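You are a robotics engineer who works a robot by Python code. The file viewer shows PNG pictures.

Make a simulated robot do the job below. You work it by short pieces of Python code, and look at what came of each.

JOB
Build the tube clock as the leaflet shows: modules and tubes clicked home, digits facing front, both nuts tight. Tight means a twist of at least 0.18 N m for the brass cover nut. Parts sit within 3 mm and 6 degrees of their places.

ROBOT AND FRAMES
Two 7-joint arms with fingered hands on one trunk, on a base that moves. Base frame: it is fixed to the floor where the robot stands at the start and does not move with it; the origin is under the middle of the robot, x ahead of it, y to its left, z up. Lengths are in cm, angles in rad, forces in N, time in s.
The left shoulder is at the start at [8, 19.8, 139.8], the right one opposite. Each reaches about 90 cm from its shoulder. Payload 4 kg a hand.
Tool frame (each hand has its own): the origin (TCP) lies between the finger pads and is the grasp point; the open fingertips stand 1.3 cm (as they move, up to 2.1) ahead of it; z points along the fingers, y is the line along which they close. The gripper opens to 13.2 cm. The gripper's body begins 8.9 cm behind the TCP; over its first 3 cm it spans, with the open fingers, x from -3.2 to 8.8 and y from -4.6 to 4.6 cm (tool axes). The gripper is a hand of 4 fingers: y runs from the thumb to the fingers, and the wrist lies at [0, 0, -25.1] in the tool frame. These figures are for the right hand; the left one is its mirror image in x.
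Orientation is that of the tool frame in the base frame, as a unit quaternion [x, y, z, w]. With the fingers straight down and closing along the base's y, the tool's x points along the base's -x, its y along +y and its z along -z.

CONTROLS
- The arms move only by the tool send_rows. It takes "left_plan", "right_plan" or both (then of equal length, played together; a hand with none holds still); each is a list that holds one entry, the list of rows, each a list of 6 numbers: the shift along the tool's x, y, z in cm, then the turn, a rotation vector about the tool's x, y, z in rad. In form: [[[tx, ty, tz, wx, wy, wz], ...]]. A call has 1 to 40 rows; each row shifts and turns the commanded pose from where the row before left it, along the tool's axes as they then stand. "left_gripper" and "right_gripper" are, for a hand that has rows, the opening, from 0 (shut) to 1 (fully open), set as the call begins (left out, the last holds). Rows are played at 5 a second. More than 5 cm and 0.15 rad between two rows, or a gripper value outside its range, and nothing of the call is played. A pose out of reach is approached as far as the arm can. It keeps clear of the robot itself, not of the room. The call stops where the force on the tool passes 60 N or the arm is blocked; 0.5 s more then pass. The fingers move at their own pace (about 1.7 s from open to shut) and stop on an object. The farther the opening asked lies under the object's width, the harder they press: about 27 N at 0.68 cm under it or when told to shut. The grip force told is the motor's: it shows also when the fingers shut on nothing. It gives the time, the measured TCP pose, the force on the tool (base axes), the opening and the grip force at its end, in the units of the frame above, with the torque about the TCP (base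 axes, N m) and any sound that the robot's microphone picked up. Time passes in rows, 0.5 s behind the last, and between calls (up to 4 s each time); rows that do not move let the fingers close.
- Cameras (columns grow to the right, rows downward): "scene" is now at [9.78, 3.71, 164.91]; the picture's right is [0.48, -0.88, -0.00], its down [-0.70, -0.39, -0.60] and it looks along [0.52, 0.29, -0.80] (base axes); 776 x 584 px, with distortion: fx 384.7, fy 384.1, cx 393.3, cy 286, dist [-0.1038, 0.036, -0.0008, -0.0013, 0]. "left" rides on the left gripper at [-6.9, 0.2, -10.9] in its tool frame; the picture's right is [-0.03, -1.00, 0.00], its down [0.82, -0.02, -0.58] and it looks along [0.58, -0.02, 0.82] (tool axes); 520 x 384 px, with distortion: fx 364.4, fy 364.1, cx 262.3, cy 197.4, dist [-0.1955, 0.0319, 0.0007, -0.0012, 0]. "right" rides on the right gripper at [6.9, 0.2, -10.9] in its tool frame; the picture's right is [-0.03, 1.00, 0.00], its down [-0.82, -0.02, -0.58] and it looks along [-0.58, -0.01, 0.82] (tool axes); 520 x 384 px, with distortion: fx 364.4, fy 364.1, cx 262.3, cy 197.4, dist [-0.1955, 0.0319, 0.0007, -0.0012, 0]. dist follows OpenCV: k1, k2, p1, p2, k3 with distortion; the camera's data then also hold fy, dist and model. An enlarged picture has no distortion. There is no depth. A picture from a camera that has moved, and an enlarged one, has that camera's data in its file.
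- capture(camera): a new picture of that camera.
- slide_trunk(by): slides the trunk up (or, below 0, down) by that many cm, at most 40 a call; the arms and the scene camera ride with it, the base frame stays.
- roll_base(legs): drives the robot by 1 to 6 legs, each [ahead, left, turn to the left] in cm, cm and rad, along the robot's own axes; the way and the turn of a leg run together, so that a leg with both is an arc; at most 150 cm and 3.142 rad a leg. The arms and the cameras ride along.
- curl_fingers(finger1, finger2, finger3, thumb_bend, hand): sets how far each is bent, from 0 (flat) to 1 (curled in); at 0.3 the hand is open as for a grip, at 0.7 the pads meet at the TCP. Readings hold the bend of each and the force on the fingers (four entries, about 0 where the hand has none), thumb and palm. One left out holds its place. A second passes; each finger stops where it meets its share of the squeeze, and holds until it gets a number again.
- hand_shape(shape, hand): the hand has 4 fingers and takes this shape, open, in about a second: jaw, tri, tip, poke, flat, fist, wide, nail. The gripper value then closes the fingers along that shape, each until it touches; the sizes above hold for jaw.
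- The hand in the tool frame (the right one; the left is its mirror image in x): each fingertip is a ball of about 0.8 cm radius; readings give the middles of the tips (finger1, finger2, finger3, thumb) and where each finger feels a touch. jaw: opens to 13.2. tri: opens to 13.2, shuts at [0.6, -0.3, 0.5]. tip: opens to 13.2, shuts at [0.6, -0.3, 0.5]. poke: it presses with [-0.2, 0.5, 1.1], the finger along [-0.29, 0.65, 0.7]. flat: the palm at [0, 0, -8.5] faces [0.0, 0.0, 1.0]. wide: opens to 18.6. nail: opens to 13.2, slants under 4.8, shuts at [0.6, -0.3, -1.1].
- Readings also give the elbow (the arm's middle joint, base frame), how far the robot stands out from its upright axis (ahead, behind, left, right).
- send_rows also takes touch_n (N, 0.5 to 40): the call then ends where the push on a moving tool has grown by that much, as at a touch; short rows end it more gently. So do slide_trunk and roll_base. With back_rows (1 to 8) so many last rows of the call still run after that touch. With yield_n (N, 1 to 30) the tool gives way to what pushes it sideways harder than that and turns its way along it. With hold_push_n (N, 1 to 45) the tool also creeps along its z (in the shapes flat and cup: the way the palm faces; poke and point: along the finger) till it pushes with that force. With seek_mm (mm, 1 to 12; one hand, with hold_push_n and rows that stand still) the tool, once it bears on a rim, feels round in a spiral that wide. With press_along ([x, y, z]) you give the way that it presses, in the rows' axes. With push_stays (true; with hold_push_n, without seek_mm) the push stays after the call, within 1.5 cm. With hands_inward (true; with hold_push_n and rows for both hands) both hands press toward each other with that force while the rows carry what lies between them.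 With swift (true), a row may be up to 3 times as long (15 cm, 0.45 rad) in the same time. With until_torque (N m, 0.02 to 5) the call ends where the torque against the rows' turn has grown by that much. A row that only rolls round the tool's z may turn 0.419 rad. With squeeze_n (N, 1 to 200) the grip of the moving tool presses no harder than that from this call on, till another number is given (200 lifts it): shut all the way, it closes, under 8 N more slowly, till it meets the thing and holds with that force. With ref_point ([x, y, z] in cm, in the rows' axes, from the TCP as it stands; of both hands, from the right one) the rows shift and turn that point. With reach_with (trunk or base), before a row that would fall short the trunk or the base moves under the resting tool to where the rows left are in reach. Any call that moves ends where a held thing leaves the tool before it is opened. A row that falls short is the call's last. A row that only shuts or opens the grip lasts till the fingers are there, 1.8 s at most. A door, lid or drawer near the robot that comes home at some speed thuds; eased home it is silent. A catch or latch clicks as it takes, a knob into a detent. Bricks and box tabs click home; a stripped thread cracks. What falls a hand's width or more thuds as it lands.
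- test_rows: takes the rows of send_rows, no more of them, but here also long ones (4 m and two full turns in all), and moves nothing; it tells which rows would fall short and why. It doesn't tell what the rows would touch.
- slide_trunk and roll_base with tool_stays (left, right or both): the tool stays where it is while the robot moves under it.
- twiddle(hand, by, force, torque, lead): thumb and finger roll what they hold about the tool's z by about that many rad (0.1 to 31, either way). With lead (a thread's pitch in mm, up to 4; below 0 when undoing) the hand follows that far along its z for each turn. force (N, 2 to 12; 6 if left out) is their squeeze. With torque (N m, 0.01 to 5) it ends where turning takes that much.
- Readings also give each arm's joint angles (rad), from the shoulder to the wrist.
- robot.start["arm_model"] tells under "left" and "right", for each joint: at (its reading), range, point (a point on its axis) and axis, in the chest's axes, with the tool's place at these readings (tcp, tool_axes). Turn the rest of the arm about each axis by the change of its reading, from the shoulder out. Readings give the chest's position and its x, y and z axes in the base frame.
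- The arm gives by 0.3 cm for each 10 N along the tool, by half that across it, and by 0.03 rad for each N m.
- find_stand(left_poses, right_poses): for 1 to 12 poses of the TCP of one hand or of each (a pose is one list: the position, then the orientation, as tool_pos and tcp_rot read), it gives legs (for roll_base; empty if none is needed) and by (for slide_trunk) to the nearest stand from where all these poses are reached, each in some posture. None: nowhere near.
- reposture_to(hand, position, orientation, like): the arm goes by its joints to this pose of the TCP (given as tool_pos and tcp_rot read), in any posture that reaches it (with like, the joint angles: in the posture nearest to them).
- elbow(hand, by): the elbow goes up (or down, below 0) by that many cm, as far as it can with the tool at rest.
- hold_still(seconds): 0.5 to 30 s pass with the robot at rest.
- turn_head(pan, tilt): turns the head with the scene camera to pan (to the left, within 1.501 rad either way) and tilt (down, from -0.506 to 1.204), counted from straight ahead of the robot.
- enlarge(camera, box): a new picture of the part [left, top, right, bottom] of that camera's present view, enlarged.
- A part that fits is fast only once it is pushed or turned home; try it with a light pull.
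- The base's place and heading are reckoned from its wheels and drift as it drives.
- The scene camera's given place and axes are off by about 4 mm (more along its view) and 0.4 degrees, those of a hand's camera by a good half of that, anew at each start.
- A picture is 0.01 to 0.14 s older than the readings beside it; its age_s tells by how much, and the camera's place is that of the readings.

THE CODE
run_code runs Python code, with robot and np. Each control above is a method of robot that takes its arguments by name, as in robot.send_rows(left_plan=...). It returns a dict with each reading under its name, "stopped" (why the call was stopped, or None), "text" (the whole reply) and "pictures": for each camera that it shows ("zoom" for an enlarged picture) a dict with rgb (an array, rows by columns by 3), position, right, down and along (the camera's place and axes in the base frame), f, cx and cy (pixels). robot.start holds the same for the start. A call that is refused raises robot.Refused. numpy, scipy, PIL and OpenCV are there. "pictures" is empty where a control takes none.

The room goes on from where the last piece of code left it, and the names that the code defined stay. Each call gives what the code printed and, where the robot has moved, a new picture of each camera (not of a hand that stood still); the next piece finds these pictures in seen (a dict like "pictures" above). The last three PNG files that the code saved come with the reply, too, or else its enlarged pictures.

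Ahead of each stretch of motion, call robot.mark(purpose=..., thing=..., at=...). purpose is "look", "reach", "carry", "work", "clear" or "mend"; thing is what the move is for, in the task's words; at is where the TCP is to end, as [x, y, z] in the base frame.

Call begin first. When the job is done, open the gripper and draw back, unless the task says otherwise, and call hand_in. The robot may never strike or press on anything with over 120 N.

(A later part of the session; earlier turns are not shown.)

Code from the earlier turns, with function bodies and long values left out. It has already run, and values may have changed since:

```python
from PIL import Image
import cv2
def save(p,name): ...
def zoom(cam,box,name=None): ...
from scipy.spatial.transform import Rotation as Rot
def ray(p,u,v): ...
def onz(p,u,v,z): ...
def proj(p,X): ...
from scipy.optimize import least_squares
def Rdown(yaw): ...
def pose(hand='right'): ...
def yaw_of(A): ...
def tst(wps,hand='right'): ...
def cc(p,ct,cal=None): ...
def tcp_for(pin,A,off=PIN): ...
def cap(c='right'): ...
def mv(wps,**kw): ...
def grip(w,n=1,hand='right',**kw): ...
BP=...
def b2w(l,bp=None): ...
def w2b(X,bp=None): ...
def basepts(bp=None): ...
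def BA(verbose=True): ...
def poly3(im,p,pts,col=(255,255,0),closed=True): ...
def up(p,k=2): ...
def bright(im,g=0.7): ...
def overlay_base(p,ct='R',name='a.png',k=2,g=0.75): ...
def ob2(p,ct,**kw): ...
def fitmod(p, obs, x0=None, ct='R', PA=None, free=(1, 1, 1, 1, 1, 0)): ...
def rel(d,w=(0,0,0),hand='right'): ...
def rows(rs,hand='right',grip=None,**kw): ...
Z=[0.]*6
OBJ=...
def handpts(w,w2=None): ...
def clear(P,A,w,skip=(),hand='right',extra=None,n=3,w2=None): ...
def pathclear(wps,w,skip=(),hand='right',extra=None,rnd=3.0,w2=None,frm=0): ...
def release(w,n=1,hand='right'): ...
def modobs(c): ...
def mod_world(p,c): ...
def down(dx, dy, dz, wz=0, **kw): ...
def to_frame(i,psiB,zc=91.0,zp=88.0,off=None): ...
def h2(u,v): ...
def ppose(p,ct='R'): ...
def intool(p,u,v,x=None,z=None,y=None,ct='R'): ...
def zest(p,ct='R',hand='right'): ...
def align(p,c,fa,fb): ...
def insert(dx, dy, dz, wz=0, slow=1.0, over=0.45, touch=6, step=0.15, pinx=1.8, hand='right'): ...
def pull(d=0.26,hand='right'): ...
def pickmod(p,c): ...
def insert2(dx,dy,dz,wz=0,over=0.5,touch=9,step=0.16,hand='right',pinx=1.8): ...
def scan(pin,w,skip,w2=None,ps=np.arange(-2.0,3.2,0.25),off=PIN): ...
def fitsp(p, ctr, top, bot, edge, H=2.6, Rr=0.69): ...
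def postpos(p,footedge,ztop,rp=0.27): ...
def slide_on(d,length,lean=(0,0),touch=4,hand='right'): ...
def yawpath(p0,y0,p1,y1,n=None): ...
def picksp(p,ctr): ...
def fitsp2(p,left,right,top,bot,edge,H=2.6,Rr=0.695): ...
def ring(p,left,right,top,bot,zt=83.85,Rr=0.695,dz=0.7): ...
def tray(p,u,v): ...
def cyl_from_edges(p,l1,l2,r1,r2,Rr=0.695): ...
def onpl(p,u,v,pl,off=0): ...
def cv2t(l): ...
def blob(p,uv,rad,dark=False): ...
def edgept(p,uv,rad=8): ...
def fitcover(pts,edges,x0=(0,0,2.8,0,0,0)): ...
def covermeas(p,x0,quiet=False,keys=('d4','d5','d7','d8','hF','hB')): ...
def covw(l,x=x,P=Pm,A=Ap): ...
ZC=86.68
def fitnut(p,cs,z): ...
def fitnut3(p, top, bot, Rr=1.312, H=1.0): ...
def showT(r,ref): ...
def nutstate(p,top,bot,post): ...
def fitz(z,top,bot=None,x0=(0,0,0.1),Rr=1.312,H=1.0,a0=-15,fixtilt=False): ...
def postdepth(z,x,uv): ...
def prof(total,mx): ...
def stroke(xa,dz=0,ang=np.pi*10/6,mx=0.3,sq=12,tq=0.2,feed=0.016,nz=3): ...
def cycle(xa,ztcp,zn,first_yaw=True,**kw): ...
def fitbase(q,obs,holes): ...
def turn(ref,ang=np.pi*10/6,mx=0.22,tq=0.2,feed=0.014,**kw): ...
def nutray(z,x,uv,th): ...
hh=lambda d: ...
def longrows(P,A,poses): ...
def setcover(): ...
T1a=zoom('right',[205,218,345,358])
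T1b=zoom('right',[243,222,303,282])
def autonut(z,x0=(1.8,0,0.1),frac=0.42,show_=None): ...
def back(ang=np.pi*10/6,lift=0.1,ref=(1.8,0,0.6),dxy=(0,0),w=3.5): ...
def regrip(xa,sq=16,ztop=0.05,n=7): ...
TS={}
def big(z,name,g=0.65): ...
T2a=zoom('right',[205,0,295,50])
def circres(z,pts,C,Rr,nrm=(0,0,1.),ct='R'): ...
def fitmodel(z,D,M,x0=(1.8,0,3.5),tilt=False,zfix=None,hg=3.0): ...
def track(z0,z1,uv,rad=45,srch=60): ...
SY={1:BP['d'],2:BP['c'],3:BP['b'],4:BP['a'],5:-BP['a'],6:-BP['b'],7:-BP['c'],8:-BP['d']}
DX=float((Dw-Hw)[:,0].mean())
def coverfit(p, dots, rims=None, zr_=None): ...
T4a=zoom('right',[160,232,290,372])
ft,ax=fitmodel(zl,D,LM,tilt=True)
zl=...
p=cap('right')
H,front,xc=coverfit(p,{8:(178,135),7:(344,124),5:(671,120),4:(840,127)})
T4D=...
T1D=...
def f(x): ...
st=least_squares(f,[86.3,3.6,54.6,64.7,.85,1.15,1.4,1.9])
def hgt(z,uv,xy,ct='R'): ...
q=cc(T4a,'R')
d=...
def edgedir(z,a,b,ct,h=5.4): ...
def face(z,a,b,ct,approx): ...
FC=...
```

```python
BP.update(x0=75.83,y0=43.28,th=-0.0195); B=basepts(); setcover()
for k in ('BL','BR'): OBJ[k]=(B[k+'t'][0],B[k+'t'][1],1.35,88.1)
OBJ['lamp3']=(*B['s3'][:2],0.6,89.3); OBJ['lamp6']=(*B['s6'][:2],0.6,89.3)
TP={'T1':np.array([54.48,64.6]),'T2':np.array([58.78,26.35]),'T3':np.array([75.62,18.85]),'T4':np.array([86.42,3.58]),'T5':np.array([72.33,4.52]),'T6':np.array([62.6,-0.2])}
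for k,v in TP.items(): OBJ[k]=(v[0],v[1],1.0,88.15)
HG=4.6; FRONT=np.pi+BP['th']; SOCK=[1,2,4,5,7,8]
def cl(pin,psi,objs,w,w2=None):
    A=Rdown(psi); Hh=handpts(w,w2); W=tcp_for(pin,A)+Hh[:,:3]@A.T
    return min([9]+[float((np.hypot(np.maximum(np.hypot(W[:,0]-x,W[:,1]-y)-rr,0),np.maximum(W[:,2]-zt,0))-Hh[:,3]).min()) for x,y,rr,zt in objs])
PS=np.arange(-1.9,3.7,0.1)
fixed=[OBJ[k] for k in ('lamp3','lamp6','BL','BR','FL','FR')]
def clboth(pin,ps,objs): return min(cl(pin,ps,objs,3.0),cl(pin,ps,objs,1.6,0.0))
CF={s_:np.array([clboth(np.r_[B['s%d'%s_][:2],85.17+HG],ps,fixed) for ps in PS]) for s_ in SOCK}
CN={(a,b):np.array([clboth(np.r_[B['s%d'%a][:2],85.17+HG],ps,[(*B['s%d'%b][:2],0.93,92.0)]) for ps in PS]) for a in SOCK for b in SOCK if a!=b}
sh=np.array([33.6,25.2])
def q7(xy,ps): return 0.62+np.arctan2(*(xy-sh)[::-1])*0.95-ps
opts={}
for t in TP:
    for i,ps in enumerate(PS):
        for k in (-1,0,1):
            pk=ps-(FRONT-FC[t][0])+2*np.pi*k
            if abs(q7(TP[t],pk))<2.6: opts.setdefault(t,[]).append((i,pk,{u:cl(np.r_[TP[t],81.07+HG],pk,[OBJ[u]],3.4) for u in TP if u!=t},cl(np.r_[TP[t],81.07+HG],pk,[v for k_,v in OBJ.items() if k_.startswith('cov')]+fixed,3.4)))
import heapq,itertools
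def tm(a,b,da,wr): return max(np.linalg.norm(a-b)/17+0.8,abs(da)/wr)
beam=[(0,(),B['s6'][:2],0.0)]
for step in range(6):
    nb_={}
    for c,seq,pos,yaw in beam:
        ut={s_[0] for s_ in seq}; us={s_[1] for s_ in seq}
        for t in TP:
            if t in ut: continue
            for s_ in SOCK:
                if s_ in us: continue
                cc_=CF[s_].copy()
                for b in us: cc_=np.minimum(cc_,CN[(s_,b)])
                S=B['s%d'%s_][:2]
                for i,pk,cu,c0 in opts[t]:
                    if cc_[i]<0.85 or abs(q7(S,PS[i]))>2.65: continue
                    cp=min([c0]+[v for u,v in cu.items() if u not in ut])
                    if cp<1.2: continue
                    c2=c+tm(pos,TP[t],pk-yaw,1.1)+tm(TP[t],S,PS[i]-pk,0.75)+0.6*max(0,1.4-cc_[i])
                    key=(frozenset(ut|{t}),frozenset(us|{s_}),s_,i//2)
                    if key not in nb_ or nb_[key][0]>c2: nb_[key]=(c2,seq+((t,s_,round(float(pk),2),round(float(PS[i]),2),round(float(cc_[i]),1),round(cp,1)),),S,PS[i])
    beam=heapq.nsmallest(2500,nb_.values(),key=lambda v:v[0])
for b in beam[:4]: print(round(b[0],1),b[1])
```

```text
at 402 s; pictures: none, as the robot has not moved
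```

```python
np.set_printoptions(linewidth=250)
ix=slice(0,None,2)
print('ps ',np.round(PS[ix],1))
for s_ in (1,2,4,5): print('F',s_,np.round(CF[s_][ix],1))
for k in ((1,2),(2,4),(4,5),(4,2)): print(k,np.round(CN[k][ix],1))
```

```text
ps  [-1.9 -1.7 -1.5 -1.3 -1.1 -0.9 -0.7 -0.5 -0.3 -0.1  0.1  0.3  0.5  0.7  0.9  1.1  1.3  1.5  1.7  1.9  2.1  2.3  2.5  2.7  2.9  3.1  3.3  3.5]
F 1 [0.9 1.1 1.1 0.9 0.5 0.5 0.9 1.5 1.2 1.2 1.4 1.6 1.6 1.4 1.2 1.2 1.5 2.  2.  1.9 1.9 1.9 1.9 2.  2.  1.9 2.  1.8]
F 2 [-0.3 -0.3 -0.3 -0.3 -0.1  0.1  0.4  0.  -0.3 -0.4 -0.4 -0.2  0.1  0.5  0.9  1.2  1.5  1.8  1.7  1.4  1.1  0.8  0.3 -0.1 -0.3 -0.4 -0.4 -0.1]
F 4 [ 0.9  1.1  1.1  0.9  0.5  0.5  0.5  0.  -0.3 -0.4 -0.4 -0.2  0.1  0.3  0.1 -0.2 -0.3 -0.3 -0.3 -0.3  0.   0.2  0.3 -0.1 -0.3 -0.4 -0.4 -0.1]
F 5 [-0.3 -0.3 -0.3 -0.3 -0.1  0.1  0.4  0.  -0.3 -0.4 -0.4 -0.2  0.1  0.5  0.5  0.5  1.   1.1  1.   0.7  0.5  0.6  0.3 -0.1 -0.3 -0.4 -0.4 -0.1]
(1, 2) [-1.  -0.9 -0.9 -1.  -1.  -0.9 -0.5 -0.5 -1.1 -1.1 -1.1 -1.  -0.4  0.1  0.7  1.1  1.4  1.7  1.6  1.3  0.9  0.4 -0.1 -0.7 -1.1 -1.1 -1.1 -0.8]
(2, 4) [-0.1  0.4  0.4 -0.  -0.5 -1.1 -1.  -0.4  0.3 -0.  -0.   0.4  1.1  1.8  2.5  3.2  3.7  4.1  4.   3.5  2.9  2.2  1.4  0.7  0.2 -0.1  0.1  0.1]
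(4, 5) [-1.  -0.9 -0.9 -1.  -1.  -0.9 -0.5 -0.6 -1.1 -1.1 -1.1 -1.  -0.4  0.1  0.6  1.1  1.4  1.7  1.6  1.3  0.9  0.4 -0.1 -0.7 -1.1 -1.1 -1.1 -0.8]
(4, 2) [ 3.6  4.1  4.1  3.6  3.1  2.4  1.6  0.9  0.3 -0.  -0.   0.4 -0.6 -1.1 -1.  -0.4  0.1  0.5  0.3 -0.2 -0.6 -1.1 -1.  -0.1  0.2 -0.1  0.1  0.6]
at 402 s; pictures: none, as the robot has not moved
```

```python
for n_,s_ in (('lamp3','s3'),('lamp6','s6')):
    OBJ[n_]=(*B[s_][:2],0.2,89.4); OBJ[n_+'b']=(*B[s_][:2],0.58,88.95)
fixed=[OBJ[k] for k in ('lamp3','lamp6','lamp3b','lamp6b','BL','BR','FL','FR')]
HS=(4.8,5.35)
CF={(s_,h):np.array([clboth(np.r_[B['s%d'%s_][:2],85.17+h],ps,fixed) for ps in PS]) for s_ in SOCK for h in HS}
CN={(a,b,h):np.array([clboth(np.r_[B['s%d'%a][:2],85.17+h],ps,[(*B['s%d'%b][:2],0.93,91.8)]) for ps in PS]) for a in SOCK for b in SOCK if a!=b for h in HS}
print(np.round(CF[(4,5.35)][ix],1))
beam=[(0,(),B['s6'][:2],0.0)]
for step in range(6):
    nb_={}
    for c,seq,pos,yaw in beam:
        ut={s_[0] for s_ in seq}; us={s_[1] for s_ in seq}
        for s_ in SOCK:
            if s_ in us: continue
            S=B['s%d'%s_][:2]; ok={}
            for h in HS:
                cn=np.full(len(PS),9.)
                for b in us: cn=np.minimum(cn,CN[(s_,b,h)])
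                ok[h]=(CF[(s_,h)],cn)
            for t in TP:
                if t in ut: continue
                for i,pk,cu,c0 in opts[t]:
                    if abs(q7(S,PS[i]))>2.65: continue
                    if ok[4.8][0][i]>=0.85 and ok[4.8][1][i]>=1.0: h=4.8;pen=0
                    elif ok[5.35][0][i]>=0.35 and ok[5.35][1][i]>=1.0: h=5.35;pen=3
                    else: continue
                    cp=min([c0]+[v for u,v in cu.items() if u not in ut])
                    if cp<1.2: continue
                    cm=min(ok[h][0][i],ok[h][1][i])
                    c2=c+pen+tm(pos,TP[t],pk-yaw,1.1)+tm(TP[t],S,PS[i]-pk,0.75)+0.8*max(0,1.4-cm)
                    key=(frozenset(ut|{t}),frozenset(us|{s_}),s_,i//3)
                    if key not in nb_ or nb_[key][0]>c2: nb_[key]=(c2,seq+((t,s_,round(float(pk),2),round(float(PS[i]),2),h,round(float(cm),1),round(cp,1)),),S,PS[i])
    beam=heapq.nsmallest(4000,nb_.values(),key=lambda v:v[0]); print(step,len(nb_))
for b in beam[:4]: print(round(b[0],1),b[1])
```

```text
[1.4 1.6 1.6 1.5 1.1 1.2 1.1 0.8 0.5 0.3 0.4 0.5 0.8 1.  0.8 0.6 0.4 0.5 0.4 0.5 0.7 0.9 1.  0.7 0.4 0.3 0.4 0.6]
0 573
1 6095
2 11047
3 3801
4 570
5 7
37.7 (('T6', 5, 0.41, 1.6, 4.8, 1.3, 5.6), ('T4', 7, -1.82, -1.4, 4.8, 1.8, 7.0), ('T5', 8, 0.24, -1.6, 4.8, 1.8, 6.7), ('T3', 4, -0.86, 1.1, 5.35, 0.6, 5.8), ('T2', 2, -1.17, 1.7, 4.8, 1.9, 8.8), ('T1', 1, 4.08, 1.3, 4.8, 1.4, 9))
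37.7 (('T6', 5, 0.41, 1.6, 4.8, 1.3, 5.6), ('T4', 7, -1.82, -1.4, 4.8, 1.8, 7.0), ('T5', 8, 0.24, -1.6, 4.8, 1.8, 6.7), ('T3', 4, -0.86, 1.1, 5.35, 0.6, 5.8), ('T2', 2, -1.17, 1.7, 4.8, 1.9, 8.8), ('T1', 1, 4.18, 1.4, 4.8, 1.6, 9))
38.2 (('T6', 5, 0.41, 1.6, 4.8, 1.3, 5.6), ('T4', 7, -1.82, -1.4, 4.8, 1.8, 7.0), ('T5', 8, 0.24, -1.6, 4.8, 1.8, 6.7), ('T3', 4, 0.04, 2.0, 5.35, 0.6, 4.3), ('T1', 2, 3.88, 1.1, 4.8, 1.4, 9), ('T2', 1, -1.17, 1.7, 4.8, 1.6, 8.8))
38.4 (('T6', 5, 0.41, 1.6, 4.8, 1.3, 5.6), ('T4', 7, -1.82, -1.4, 4.8, 1.8, 7.0), ('T5', 8, 0.24, -1.6, 4.8, 1.8, 6.7), ('T3', 4, 0.04, 2.0, 5.35, 0.6, 4.3), ('T1', 2, 3.88, 1.1, 4.8, 1.4, 9), ('T2', 1, -0.87, 2.0, 4.8, 1.1, 7.9))
at 402 s; pictures: none, as the robot has not moved
```

```python
def reach_tube(t,pk,h=4.8,via=(),w=3.6,zt=91.3,vmax=4.2,wmax=0.14,first=None):
    pin=np.r_[TP[t],81.07+h]
    wps=list(first or [])+list(via)+[(tcp_for([*TP[t],zt],pk),pk),(tcp_for(pin,pk),pk)]
    pc_=pathclear(wps,w,rnd=2.0); print(pc_,tst(wps))
    return wps,pc_
P,A=pose()
robot.mark(purpose='clear',thing='orange lamp',at=[float(P[0]),float(P[1]),91.5])
r=rows([Z,[0,0,-0.1,0,0,0],[0,0,-0.7,0,0,0],[0,0,-1.2,0,0,0]],grip=3.0)
P,A=pose()
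wps,pc_=reach_tube('T6',0.41,first=[(P+[-1,-2,1.6],0.02)],via=[(tcp_for([66,6,91.6],0.36),0.36)])
if pc_[0][0]>0.5:
    robot.mark(purpose='reach',thing='digit tube',at=[float(v) for v in wps[-1][0]])
    r=mv(wps,grip=3.6,rnd=2.0)
    TBX=[185,35,325,215]
    zt_=zoom('right',TBX); big(zt_,'a.png',0.6); print(zest(zt_))
```

```text
t 404.7 stop: None | P [77.48 38.86 90.82] yaw -0.002 z [ 0.002 -0.    -1.   ] | F [0.1, 0.4, 0.0] T [0.03, -0.02, 0.01] w 2.99 g 0.0 ff [0.1, 0.0, 0.0, 0.0, 0.0, 0.1]
   tips [[1.78, 2.31, 0.5], [-1.79, 2.31, 0.41], [-1.78, -2.34, 0.52], [1.83, -2.28, 0.49]] q [-0.157, 0.14, 0.579, 1.223, 2.14, 2.522, 0.874] chest [22.92, 43.49, 135.21]
   >> ["right joints allow a turn about the tool's z of: [2.269, -4.189]"]
[(0.75, 'T6'), (1.46, 'lamp6'), (1.54, 'lamp6b'), (2.78, 'T3')] ('every row is in reach', 13)
t 408.5 stop: None | P [64.45  0.61 86.4 ] yaw 0.413 z [ 0.  0. -1.] | F [-2.0, 0.5, -1.0] T [0.01, -0.01, 0.01] w 3.62 g 0.1 ff [0.0, 0.0, 0.0, 0.1, 0.0, 0.0]
   tips [[1.76, 2.65, 0.5], [-1.82, 2.56, 0.52], [-1.81, -2.62, 0.46], [1.88, -2.64, 0.46]] q [0.817, -0.225, 0.84, 1.218, 2.29, 2.316, -0.363] chest [22.92, 43.42, 135.16]
   >> ["right joints allow a turn about the tool's z of: [3.491, -2.793]"]
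86.47854983705842
at 409 s; pictures: scene, right, a.png
```

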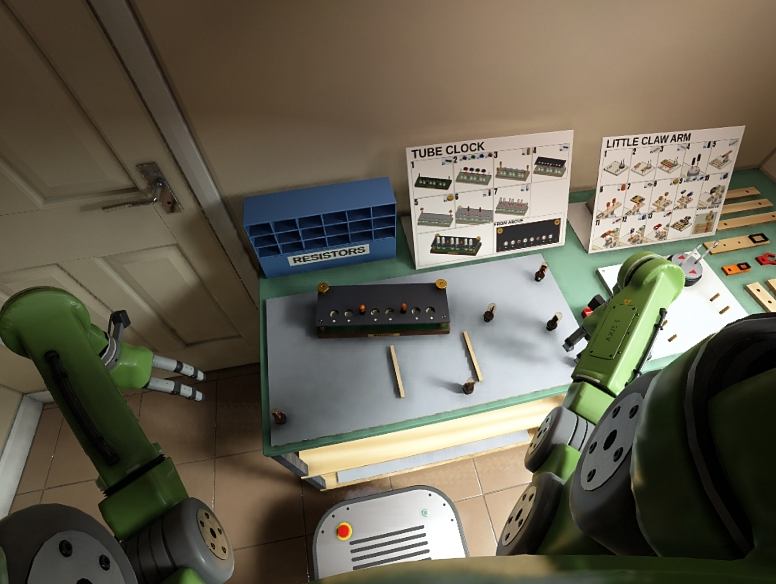

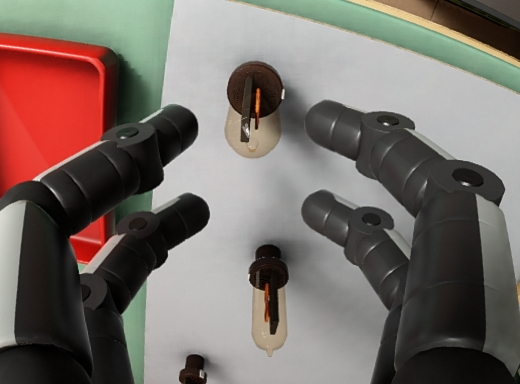

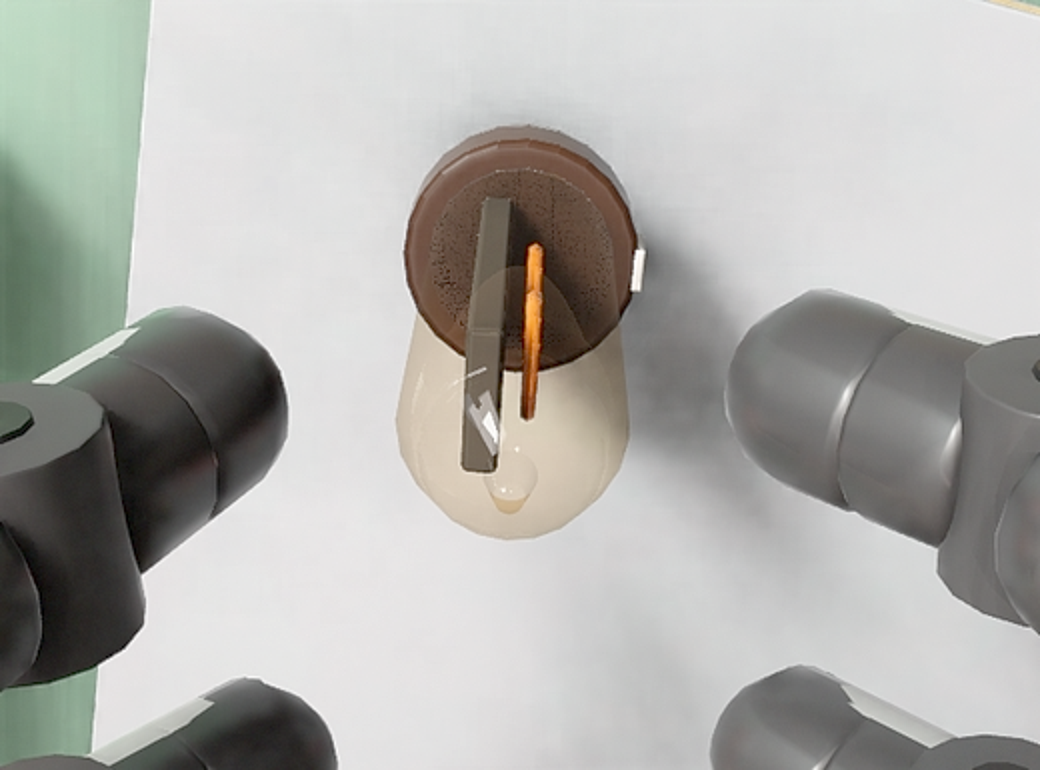

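```python
from scipy.ndimage import map_coordinates,gaussian_filter
TB=[200,45,306,170]
def collarfit(z,x0,ax=None,zfix=None,name='a.png',it=3):
    # x0: collar top centre in tool frame; silhouette = hull of top and bottom rims
    P,A=ppose(z); q=cc(z,'R'); ax=A.T@np.array([0,0,1.]) if ax is None else ax
    u=np.cross([0,1.,0],ax); u/=np.linalg.norm(u); u*=np.sign(u[0]); v=np.cross(ax,u); v*=np.sign(v[1])
    g=gaussian_filter(cv2.cvtColor(z['rgb'],cv2.COLOR_RGB2GRAY).astype(float),0.6)**0.6
    an=np.radians(np.arange(-175,180,5.)); hs=np.where(np.abs(an)<np.radians(78),-0.55,-0.04)
    def pts(x): return proj(q,P+(x[:3]+1.145*(np.outer(np.cos(an),u)+np.outer(np.sin(an),v))+np.outer(hs,ax))@A.T)
    x=np.array(x0,float)
    for k in range(it):
        U=pts(x); n=U-U.mean(0); n/=np.linalg.norm(n,axis=1)[:,None]; rr=(22,7,4)[k]; t=np.arange(-rr,rr+.1,0.5)
        S=np.array([map_coordinates(g,[(U[i,1]+t*n[i,1]),(U[i,0]+t*n[i,0])],order=1) for i in range(len(an))]); G=np.gradient(S,axis=1)
        j=G.argmax(1); wt=np.clip(G.max(1)/np.median(G.max(1)),0,1); E=U+t[j][:,None]*n
        f=lambda x:np.r_[((pts(x)-E)*n).sum(1)*wt,[] if zfix is None else [(x[2]-zfix)*40]]
        s_=least_squares(f,x,loss='cauchy',f_scale=(2,0.7,0.5)[k]); x=s_.x
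    im=cv2.resize(bright(z['rgb'],0.6),None,fx=2,fy=2,interpolation=cv2.INTER_CUBIC)
    for a in pts(x): cv2.circle(im,(int(round(a[0]*2+.5)),int(round(a[1]*2+.5))),1,(0,255,0),-1)
    if name: Image.fromarray(im).save(name)
    print('collar top',x,'med res px %.2f'%np.median(np.abs(s_.fun))); return x,ax
def measure_standing(h=4.8):
    z=zoom('right',TB); zc=zest(z)-81.07-2.04
    collarfit(z,[1.8,0,zc],name=None); c,ax=collarfit(z,[1.8,0,zc],zfix=zc); g=c+ax*(h-2.04); print('grip pt',g); return z,c,ax,g
zt_,c,ax,g=measure_standing()
```

```text
collar top [2.    0.063 3.358] med res px 0.20
collar top [1.998 0.063 3.364] med res px 0.19
grip pt [1.999 0.064 0.604]
at 409 s; pictures: a.png
```

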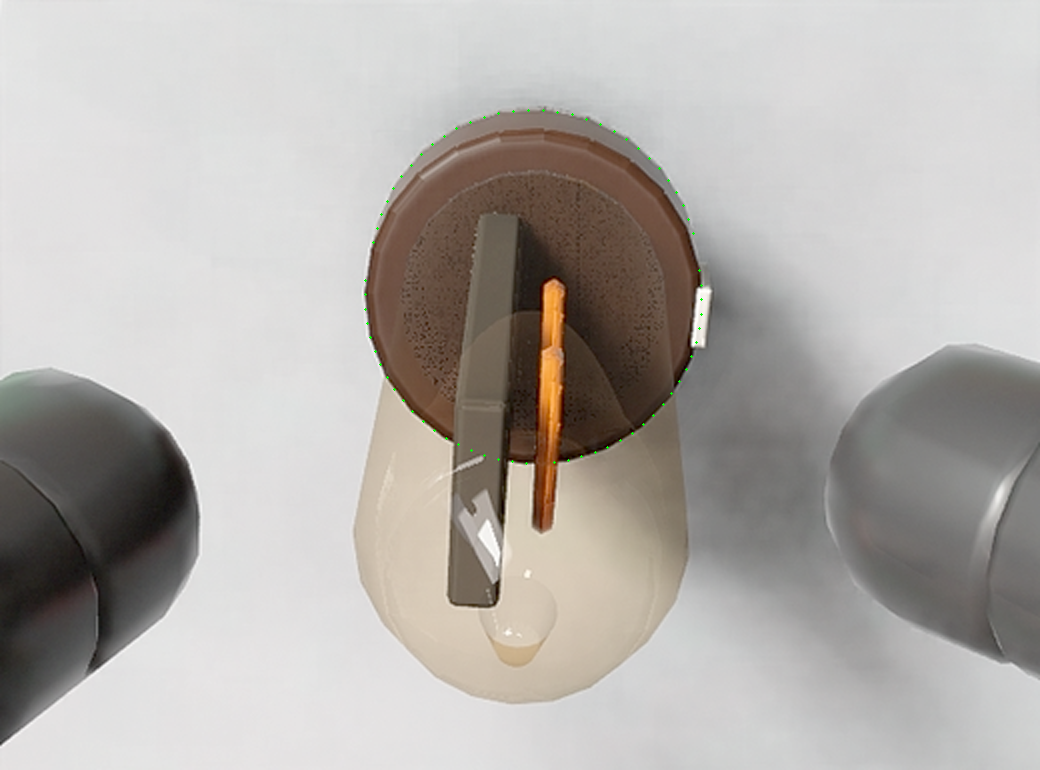

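```python
P,A=ppose(zt_); print('tip pred',proj(cc(zt_,'R'),P+A@(c+ax*(7.07-2.04)))*2+.5)
def centre_and_close(g,h=4.8,sq=14,first=0.8):
    for k in range(3):
        if abs(g[0]-1.8)<0.05 and abs(g[1]-0.01)<0.13 and abs(g[2]-0.5)<0.2: break
        kk=first if k==0 else 0.8
        r=rows([[float((g[0]-1.8)*kk),float((g[1]-0.01)*kk),float(g[2]-0.5)*(abs(g[2]-0.5)>0.08),0,0,0]],grip=2.7)
        z,c,ax,g=measure_standing(h)
    else:
        if not(abs(g[0]-1.8)<0.06 and abs(g[1])<0.15): print('NOT CENTRED'); return None
    r=grip(0,n=6,squeeze_n=6); r=grip(0,n=3,squeeze_n=sq)
    z,c,ax,g=measure_standing(h); return z,c,ax,g
out=centre_and_close(g)
```

```text
tip pred [514.823 652.581]
t 409.2 stop: None | P [64.2   0.58 86.35] yaw 0.411 z [ 0.002  0.    -1.   ] | F [-0.2, 0.1, -0.3] T [-0.03, 0.04, -0.03] w 3.1 g 4.3 ff [0.1, 0.0, 0.0, 0.0, 0.0, 0.0]
   tips [[1.82, 2.09, 0.55], [-1.8, 2.06, 0.52], [-1.81, -2.06, 0.46], [1.92, -2.18, 0.4]] q [0.82, -0.229, 0.84, 1.222, 2.292, 2.313, -0.363] chest [22.9, 43.42, 135.16]
   >> ["right joints allow a turn about the tool's z of: [3.491, -2.793]"]
collar top [ 1.88  -0.119  3.189] med res px 0.31
collar top [ 1.873 -0.12   3.207] med res px 0.42
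grip pt [ 1.874 -0.122  0.447]
t 409.9 stop: None | P [64.17  0.3  86.21] yaw 0.411 z [ 0.002  0.    -1.   ] | F [-1.0, 0.0, 0.8] T [-0.01, 0.01, 0.04] w 2.72 g 0.1 ff [0.1, 0.0, 0.0, 0.1, 0.0, 0.0]
   tips [[1.8, 2.14, 0.56], [-1.8, 2.06, 0.52], [-1.79, -1.98, 0.48], [1.87, -2.23, 0.48]] q [0.826, -0.223, 0.834, 1.218, 2.295, 2.309, -0.365] chest [22.91, 43.41, 135.16]
   >> ["right joints allow a turn about the tool's z of: [3.491, -2.793]"]
collar top [1.763 0.08  3.14 ] med res px 0.28
collar top [1.769 0.08  3.123] med res px 0.18
grip pt [1.767 0.088 0.363]
t 411.6 stop: None | P [64.28  0.38 86.46] yaw 0.413 z [ 0.001 -0.004 -1.   ] | F [0.5, 0.0, 1.0] T [-0.01, -0.02, -0.02] w 0.9 g 5.1 ff [5.3, 0.0, 0.0, 0.0, 5.2, 0.0]
   tips [[1.8, 1.37, 0.52], [-1.78, 0.56, 0.48], [-1.81, -0.64, 0.56], [1.92, -1.5, 0.5]] q [0.824, -0.222, 0.836, 1.216, 2.293, 2.309, -0.365] chest [22.9, 43.42, 135.16]
   >> ['right_touch: [[1.84, 0.83, 0.47], -, -, [1.84, -0.87, 0.46]]', "right joints allow a turn about the tool's z of: [3.491, -2.793]"]
t 412.3 stop: None | P [64.28  0.37 86.46] yaw 0.413 z [ 0.001 -0.004 -1.   ] | F [0.3, -0.4, 0.1] T [0.0, 0.03, -0.03] w 0.85 g 13.7 ff [12.2, 0.1, 0.0, 0.0, 12.2, 0.1]
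   tips [[1.8, 1.37, 0.52], [-1.81, 0.48, 0.44], [-1.85, -0.52, 0.41], [1.97, -1.45, 0.48]] q [0.824, -0.222, 0.836, 1.216, 2.293, 2.309, -0.365] chest [22.9, 43.42, 135.16]
   >> ['right_touch: [[1.72, 0.94, 0.49], -, -, [1.9, -0.92, 0.5]]', "right joints allow a turn about the tool's z of: [3.491, -2.793]"]
collar top [1.798 0.028 3.089] med res px 0.27
collar top [1.795 0.026 3.094] med res px 0.26
grip pt [1.798 0.027 0.334]
at 412 s; pictures: scene, right, a.png
```

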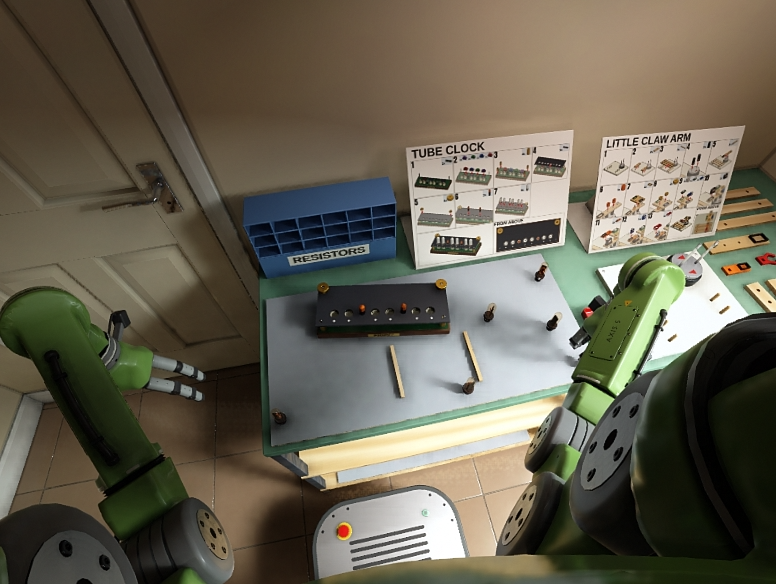

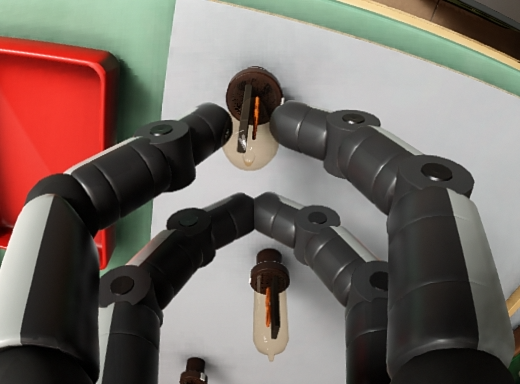

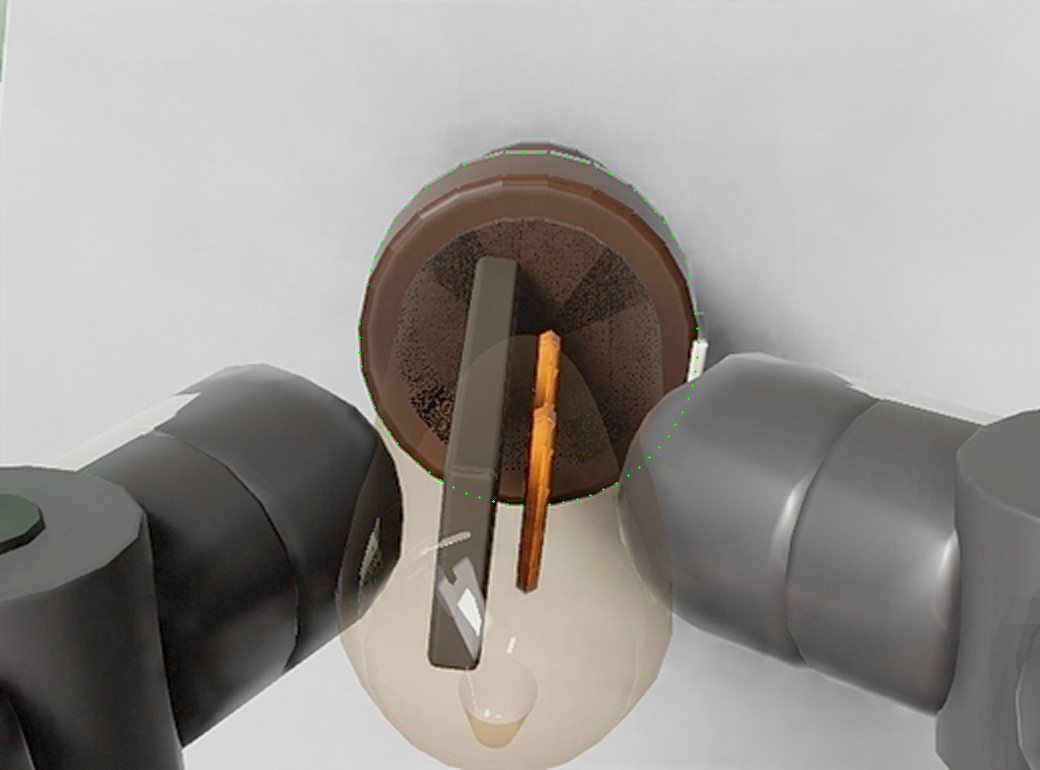

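```python
def inhand(z,c,tip,edges,side):
    # side: +1 if the digit faces tool +y, -1 if tool -y (about)
    o,d=tray(z,*tip); L=7.07-2.04
    b=d@(o-c); t=-b-np.sqrt(max(b*b-((o-c)@(o-c)-L*L),0)); T=o+d*t; ax=(T-c)/L
    C5=c+ax*(5.3-2.04); fs=[]
    for a_,b_ in edges:
        X=[]
        for uv in (a_,b_): o,d=tray(z,*uv); X.append(o+d*((C5-o)@ax)/(d@ax))
        e=X[1]-X[0]; f_=np.cross(e,ax); f_/=np.linalg.norm(f_); f_*=np.sign(f_@np.array(side,float)); fs.append(np.arctan2(f_[1],f_[0])); 
    foot=c-ax*2.04; print('axis',ax,'foot',foot,'grip',c+ax*(c[2]-0.5),'facing in tool',np.round(fs,3),'edge len %.2f'%np.linalg.norm(e)); return foot,ax,float(np.mean(fs))
z,c,ax,g=out
foot,ax,fa=inhand(z,c,(494,735),[((445,468),(429,662)),((494,472),(479,667))],(0,1,0))
# tool direction angle a (about tool z, from x) -> world heading psi+pi-a
def place_yaw(fa,near): 
    ps=FRONT-np.pi+fa; return ps+2*np.pi*np.round((near-ps)/(2*np.pi))
P,A=pose(); print('world facing',np.arctan2(*(A@[np.cos(fa),np.sin(fa),0])[1::-1]),'place yaw',place_yaw(fa,1.6))
def tubepts(foot): return [[foot[0],foot[1],foot[2]-0.8,0.8],[foot[0],foot[1],foot[2]-1.75,1.2]]+[[foot[0],foot[1],foot[2]-h,0.93] for h in (2.8,3.6,4.4,5.2,6.0)]
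def carry(t,s_,foot,ps,via,gap=0.55):
    Pv=tcp_for([*B['s%d'%s_][:2],ZC+gap],ps,off=foot)
    wps=list(via)+[(Pv+[0,0,1.9],ps),(Pv,ps)]
    pc_=pathclear(wps,1.6,w2=0,extra=tubepts(foot),rnd=2.0,skip=(t,)); print(pc_,tst(wps)); return wps,pc_
ps=place_yaw(fa,1.6); y0=yaw_of(A)
via=[(P+[0,0.5,3.5],y0+0.02),(tcp_for([65,14,88.0],0.85,off=foot),0.85),(tcp_for([70.5,36,89.0],1.45,off=foot),1.45)]
wps,pc_=carry('T6',5,foot,ps,via)
```

```text
axis [-0.019 -0.014 -1.   ] foot [1.835 0.055 5.134] grip [ 1.745 -0.01   0.501] facing in tool [1.713 1.694] edge len 1.19
world facing 1.850656322957505 place yaw 1.6842667620337228
[(0.55, 'cov-1_-2'), (0.55, 'cov-1_0'), (0.55, 'cov2_-2'), (0.84, 'lamp6b')] ('every row is in reach', 15)
at 412 s; pictures: scene
```

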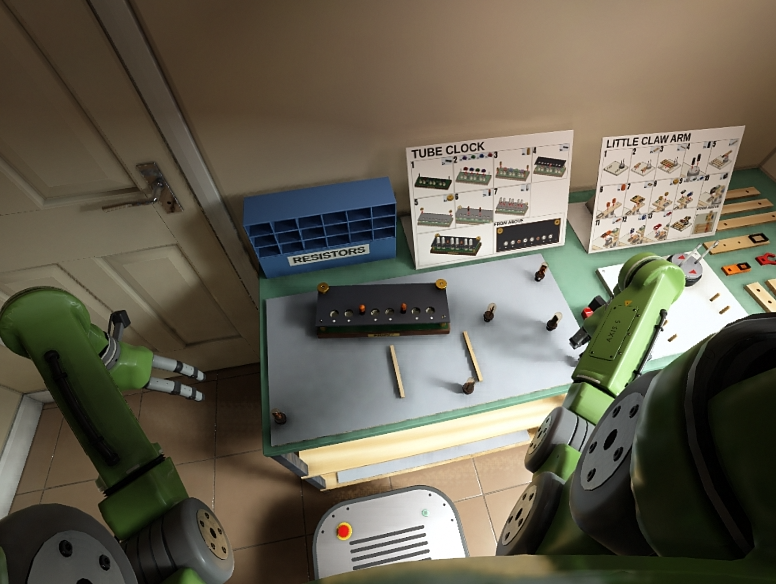

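```python
def Aplace(ps,ax):
    v=np.cross(ax,[0,0,-1.]); return Rdown(ps)@Rot.from_rotvec(v).as_matrix()
def carry(t,s_,foot,ax,ps,via,gap=0.55):
    Ap=Aplace(ps,ax); Pv=tcp_for([*B['s%d'%s_][:2],ZC+gap],Ap,off=foot)
    wps=list(via)+[(Pv+[0,0,1.9],Ap),(Pv,Ap)]
    pc_=pathclear(wps,1.6,w2=0,extra=tubepts(foot),rnd=2.0,skip=(t,)); print(pc_,tst(wps)); return wps,pc_
print(Aplace(ps,ax)@ax)
wps,pc_=carry('T6',5,foot,ax,ps,via); del OBJ['T6']
robot.mark(purpose='carry',thing='digit tube',at=[float(v) for v in wps[-1][0]-[0,0,2.05]])
r=mv(wps,vmax=3.5,rnd=2.0)
p=cap('right'); save(up(p),'b.png')
zh=zoom('right',TB); big(zh,'a.png',0.5)
```

```text
[0. 0. 1.]
[(0.55, 'cov-1_-2'), (0.55, 'cov-1_0'), (0.55, 'cov2_-2'), (0.84, 'lamp6b')] ('every row is in reach', 15)
t 416.7 stop: None | P [75.42 43.23 92.24] yaw 1.683 z [ 0.009  0.025 -1.   ] | F [0.3, -0.2, 0.7] T [0.02, 0.0, -0.02] w 0.85 g 13.8 ff [12.1, 0.1, 0.1, 0.0, 12.1, 0.0]
   tips [[1.8, 1.37, 0.52], [-1.81, 0.48, 0.44], [-1.85, -0.52, 0.41], [1.97, -1.45, 0.48]] q [-0.251, -0.01, 0.901, 1.023, 2.232, 2.426, -0.637] chest [22.83, 43.58, 135.18]
   >> ['right_touch: [[1.82, 0.89, 0.48], -, -, [1.9, -0.82, 0.48]]', "right joints allow a turn about the tool's z of: [4.014, -2.618]"]
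at 417 s; pictures: scene, right, b.png, a.png
```

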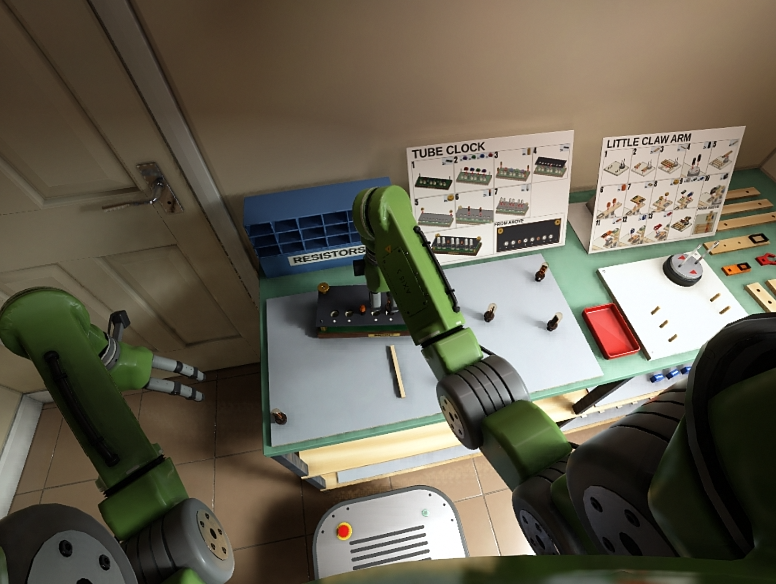

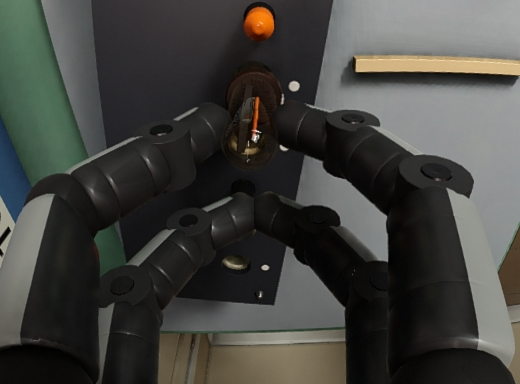

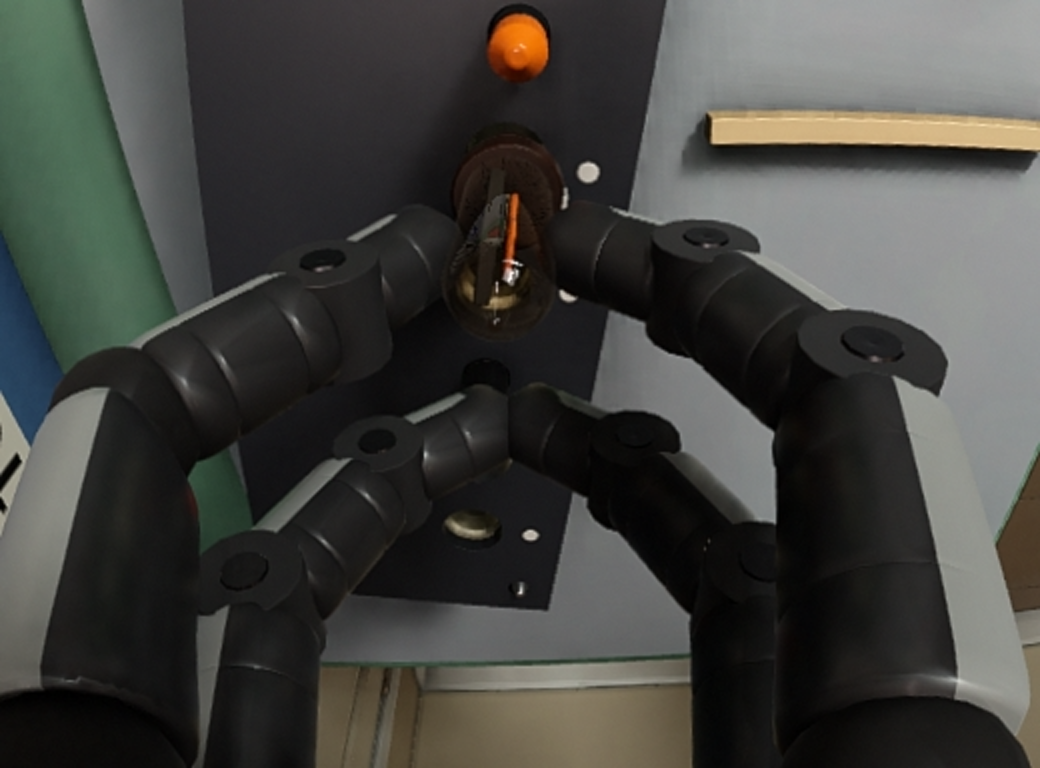

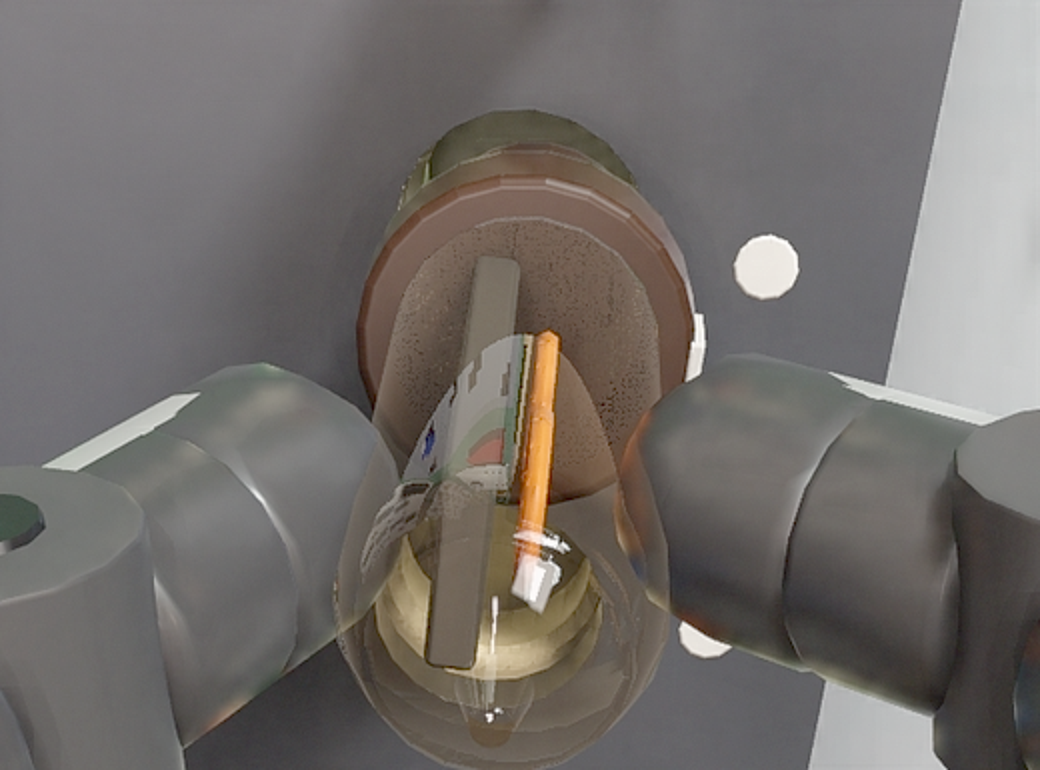

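```python
def coverfit(p,dots,rims=None,zr_=None,zdots=None,zw=0.25):
    P,A=ppose(p); q=cc(p,'R'); obs={i:blob(p,h2(*uv),8) for i,uv in dots.items()}
    def W(x,lx,ly): c,s=np.cos(x[2]),np.sin(x[2]); return np.array([x[0]+c*lx-s*ly,x[1]+s*lx+c*ly,x[3]])
    z0=86.66-zest(p)+P[2]
    def f(x):
        e=[]
        for i,uv in obs.items(): e+=list((proj(q,W(x,DX,SY[i]))-uv)*15/p['f'])
        for i,pts in (rims or {}).items(): e+=circres(zr_,pts,W(x,0,SY[i])+ppose(zr_)[0]-P,0.672 if i in(3,6) else x[4])
        return np.r_[e,(x[4]-.965)*1.0,(x[3]-z0)*zw,(x[2]-BP['th'])*1.0]
    s_=least_squares(f,[BP['x0'],BP['y0'],BP['th'],ZC,.965]); x=s_.x
    print('cover',x,'rms %.3f'%np.sqrt((s_.fun**2).mean()),'z by zest %.2f'%(x[3]+zest(p)-P[2]))
    return (lambda i:A.T@(W(x,0,SY[i])-P)),A.T@np.array([-np.cos(x[2]),-np.sin(x[2]),0]),x
H,front,xc=coverfit(p,{5:(588,172),1:(530,535)},{5:[(527,110),(480,117),(440,140),(405,185),(570,118),(605,142),(637,185)]},zh)
def offs(s_):
    dn=pose()[1].T@np.array([0,0,-1.]); d=H(s_)-foot; gap=d@dn; lat=d-dn*gap; dw=float(np.angle(np.exp(1j*(np.arctan2(front[1],front[0])-fa))))
    print('lateral',lat,'gap %.2f'%gap,'turn needed %.3f'%dw); return lat,gap,dw,dn
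lat,gap,dw,dn=offs(5)
def step_in(lat,gap,dw,dn,k=0.7,depth=0.1):
    D_=gap+depth; rs=[np.r_[lat*k*a+dn*D_*b,0,0,dw*a] for a,b in ((.6,.2),(.4,.4),(0,.4))]
    return rows(rs,touch_n=4,ref_point=[float(foot[0]),float(foot[1]),0.5])
if np.abs(lat).max()<0.45 and abs(dw)<0.15:
    r=step_in(lat,gap,dw,dn)
    p=cap('right'); save(up(p),'b.png'); zh=zoom('right',TB); big(zh,'a.png',0.5)
```

```text
cover [75.918 43.325 -0.022 86.647  0.961] rms 0.004 z by zest 86.65
lateral [-0.054 -0.125  0.003] gap 0.41 turn needed 0.002
t 418.2 stop: None | P [75.67 43.28 91.76] yaw 1.683 z [ 0.009  0.025 -1.   ] | F [-0.4, 0.3, 0.1] T [0.0, 0.01, 0.01] w 0.85 g 14.1 ff [12.1, 0.0, 0.0, 0.0, 12.1, 0.0]
   tips [[1.8, 1.37, 0.52], [-1.81, 0.48, 0.44], [-1.85, -0.52, 0.41], [1.97, -1.45, 0.48]] q [-0.251, -0.002, 0.88, 1.025, 2.248, 2.407, -0.621] chest [22.84, 43.59, 135.18]
   >> ['right_touch: [[1.8, 0.94, 0.5], -, -, [1.92, -0.88, 0.49]]', "right joints allow a turn about the tool's z of: [3.84, -2.618]"]
at 418 s; pictures: scene, right, b.png, a.png
```

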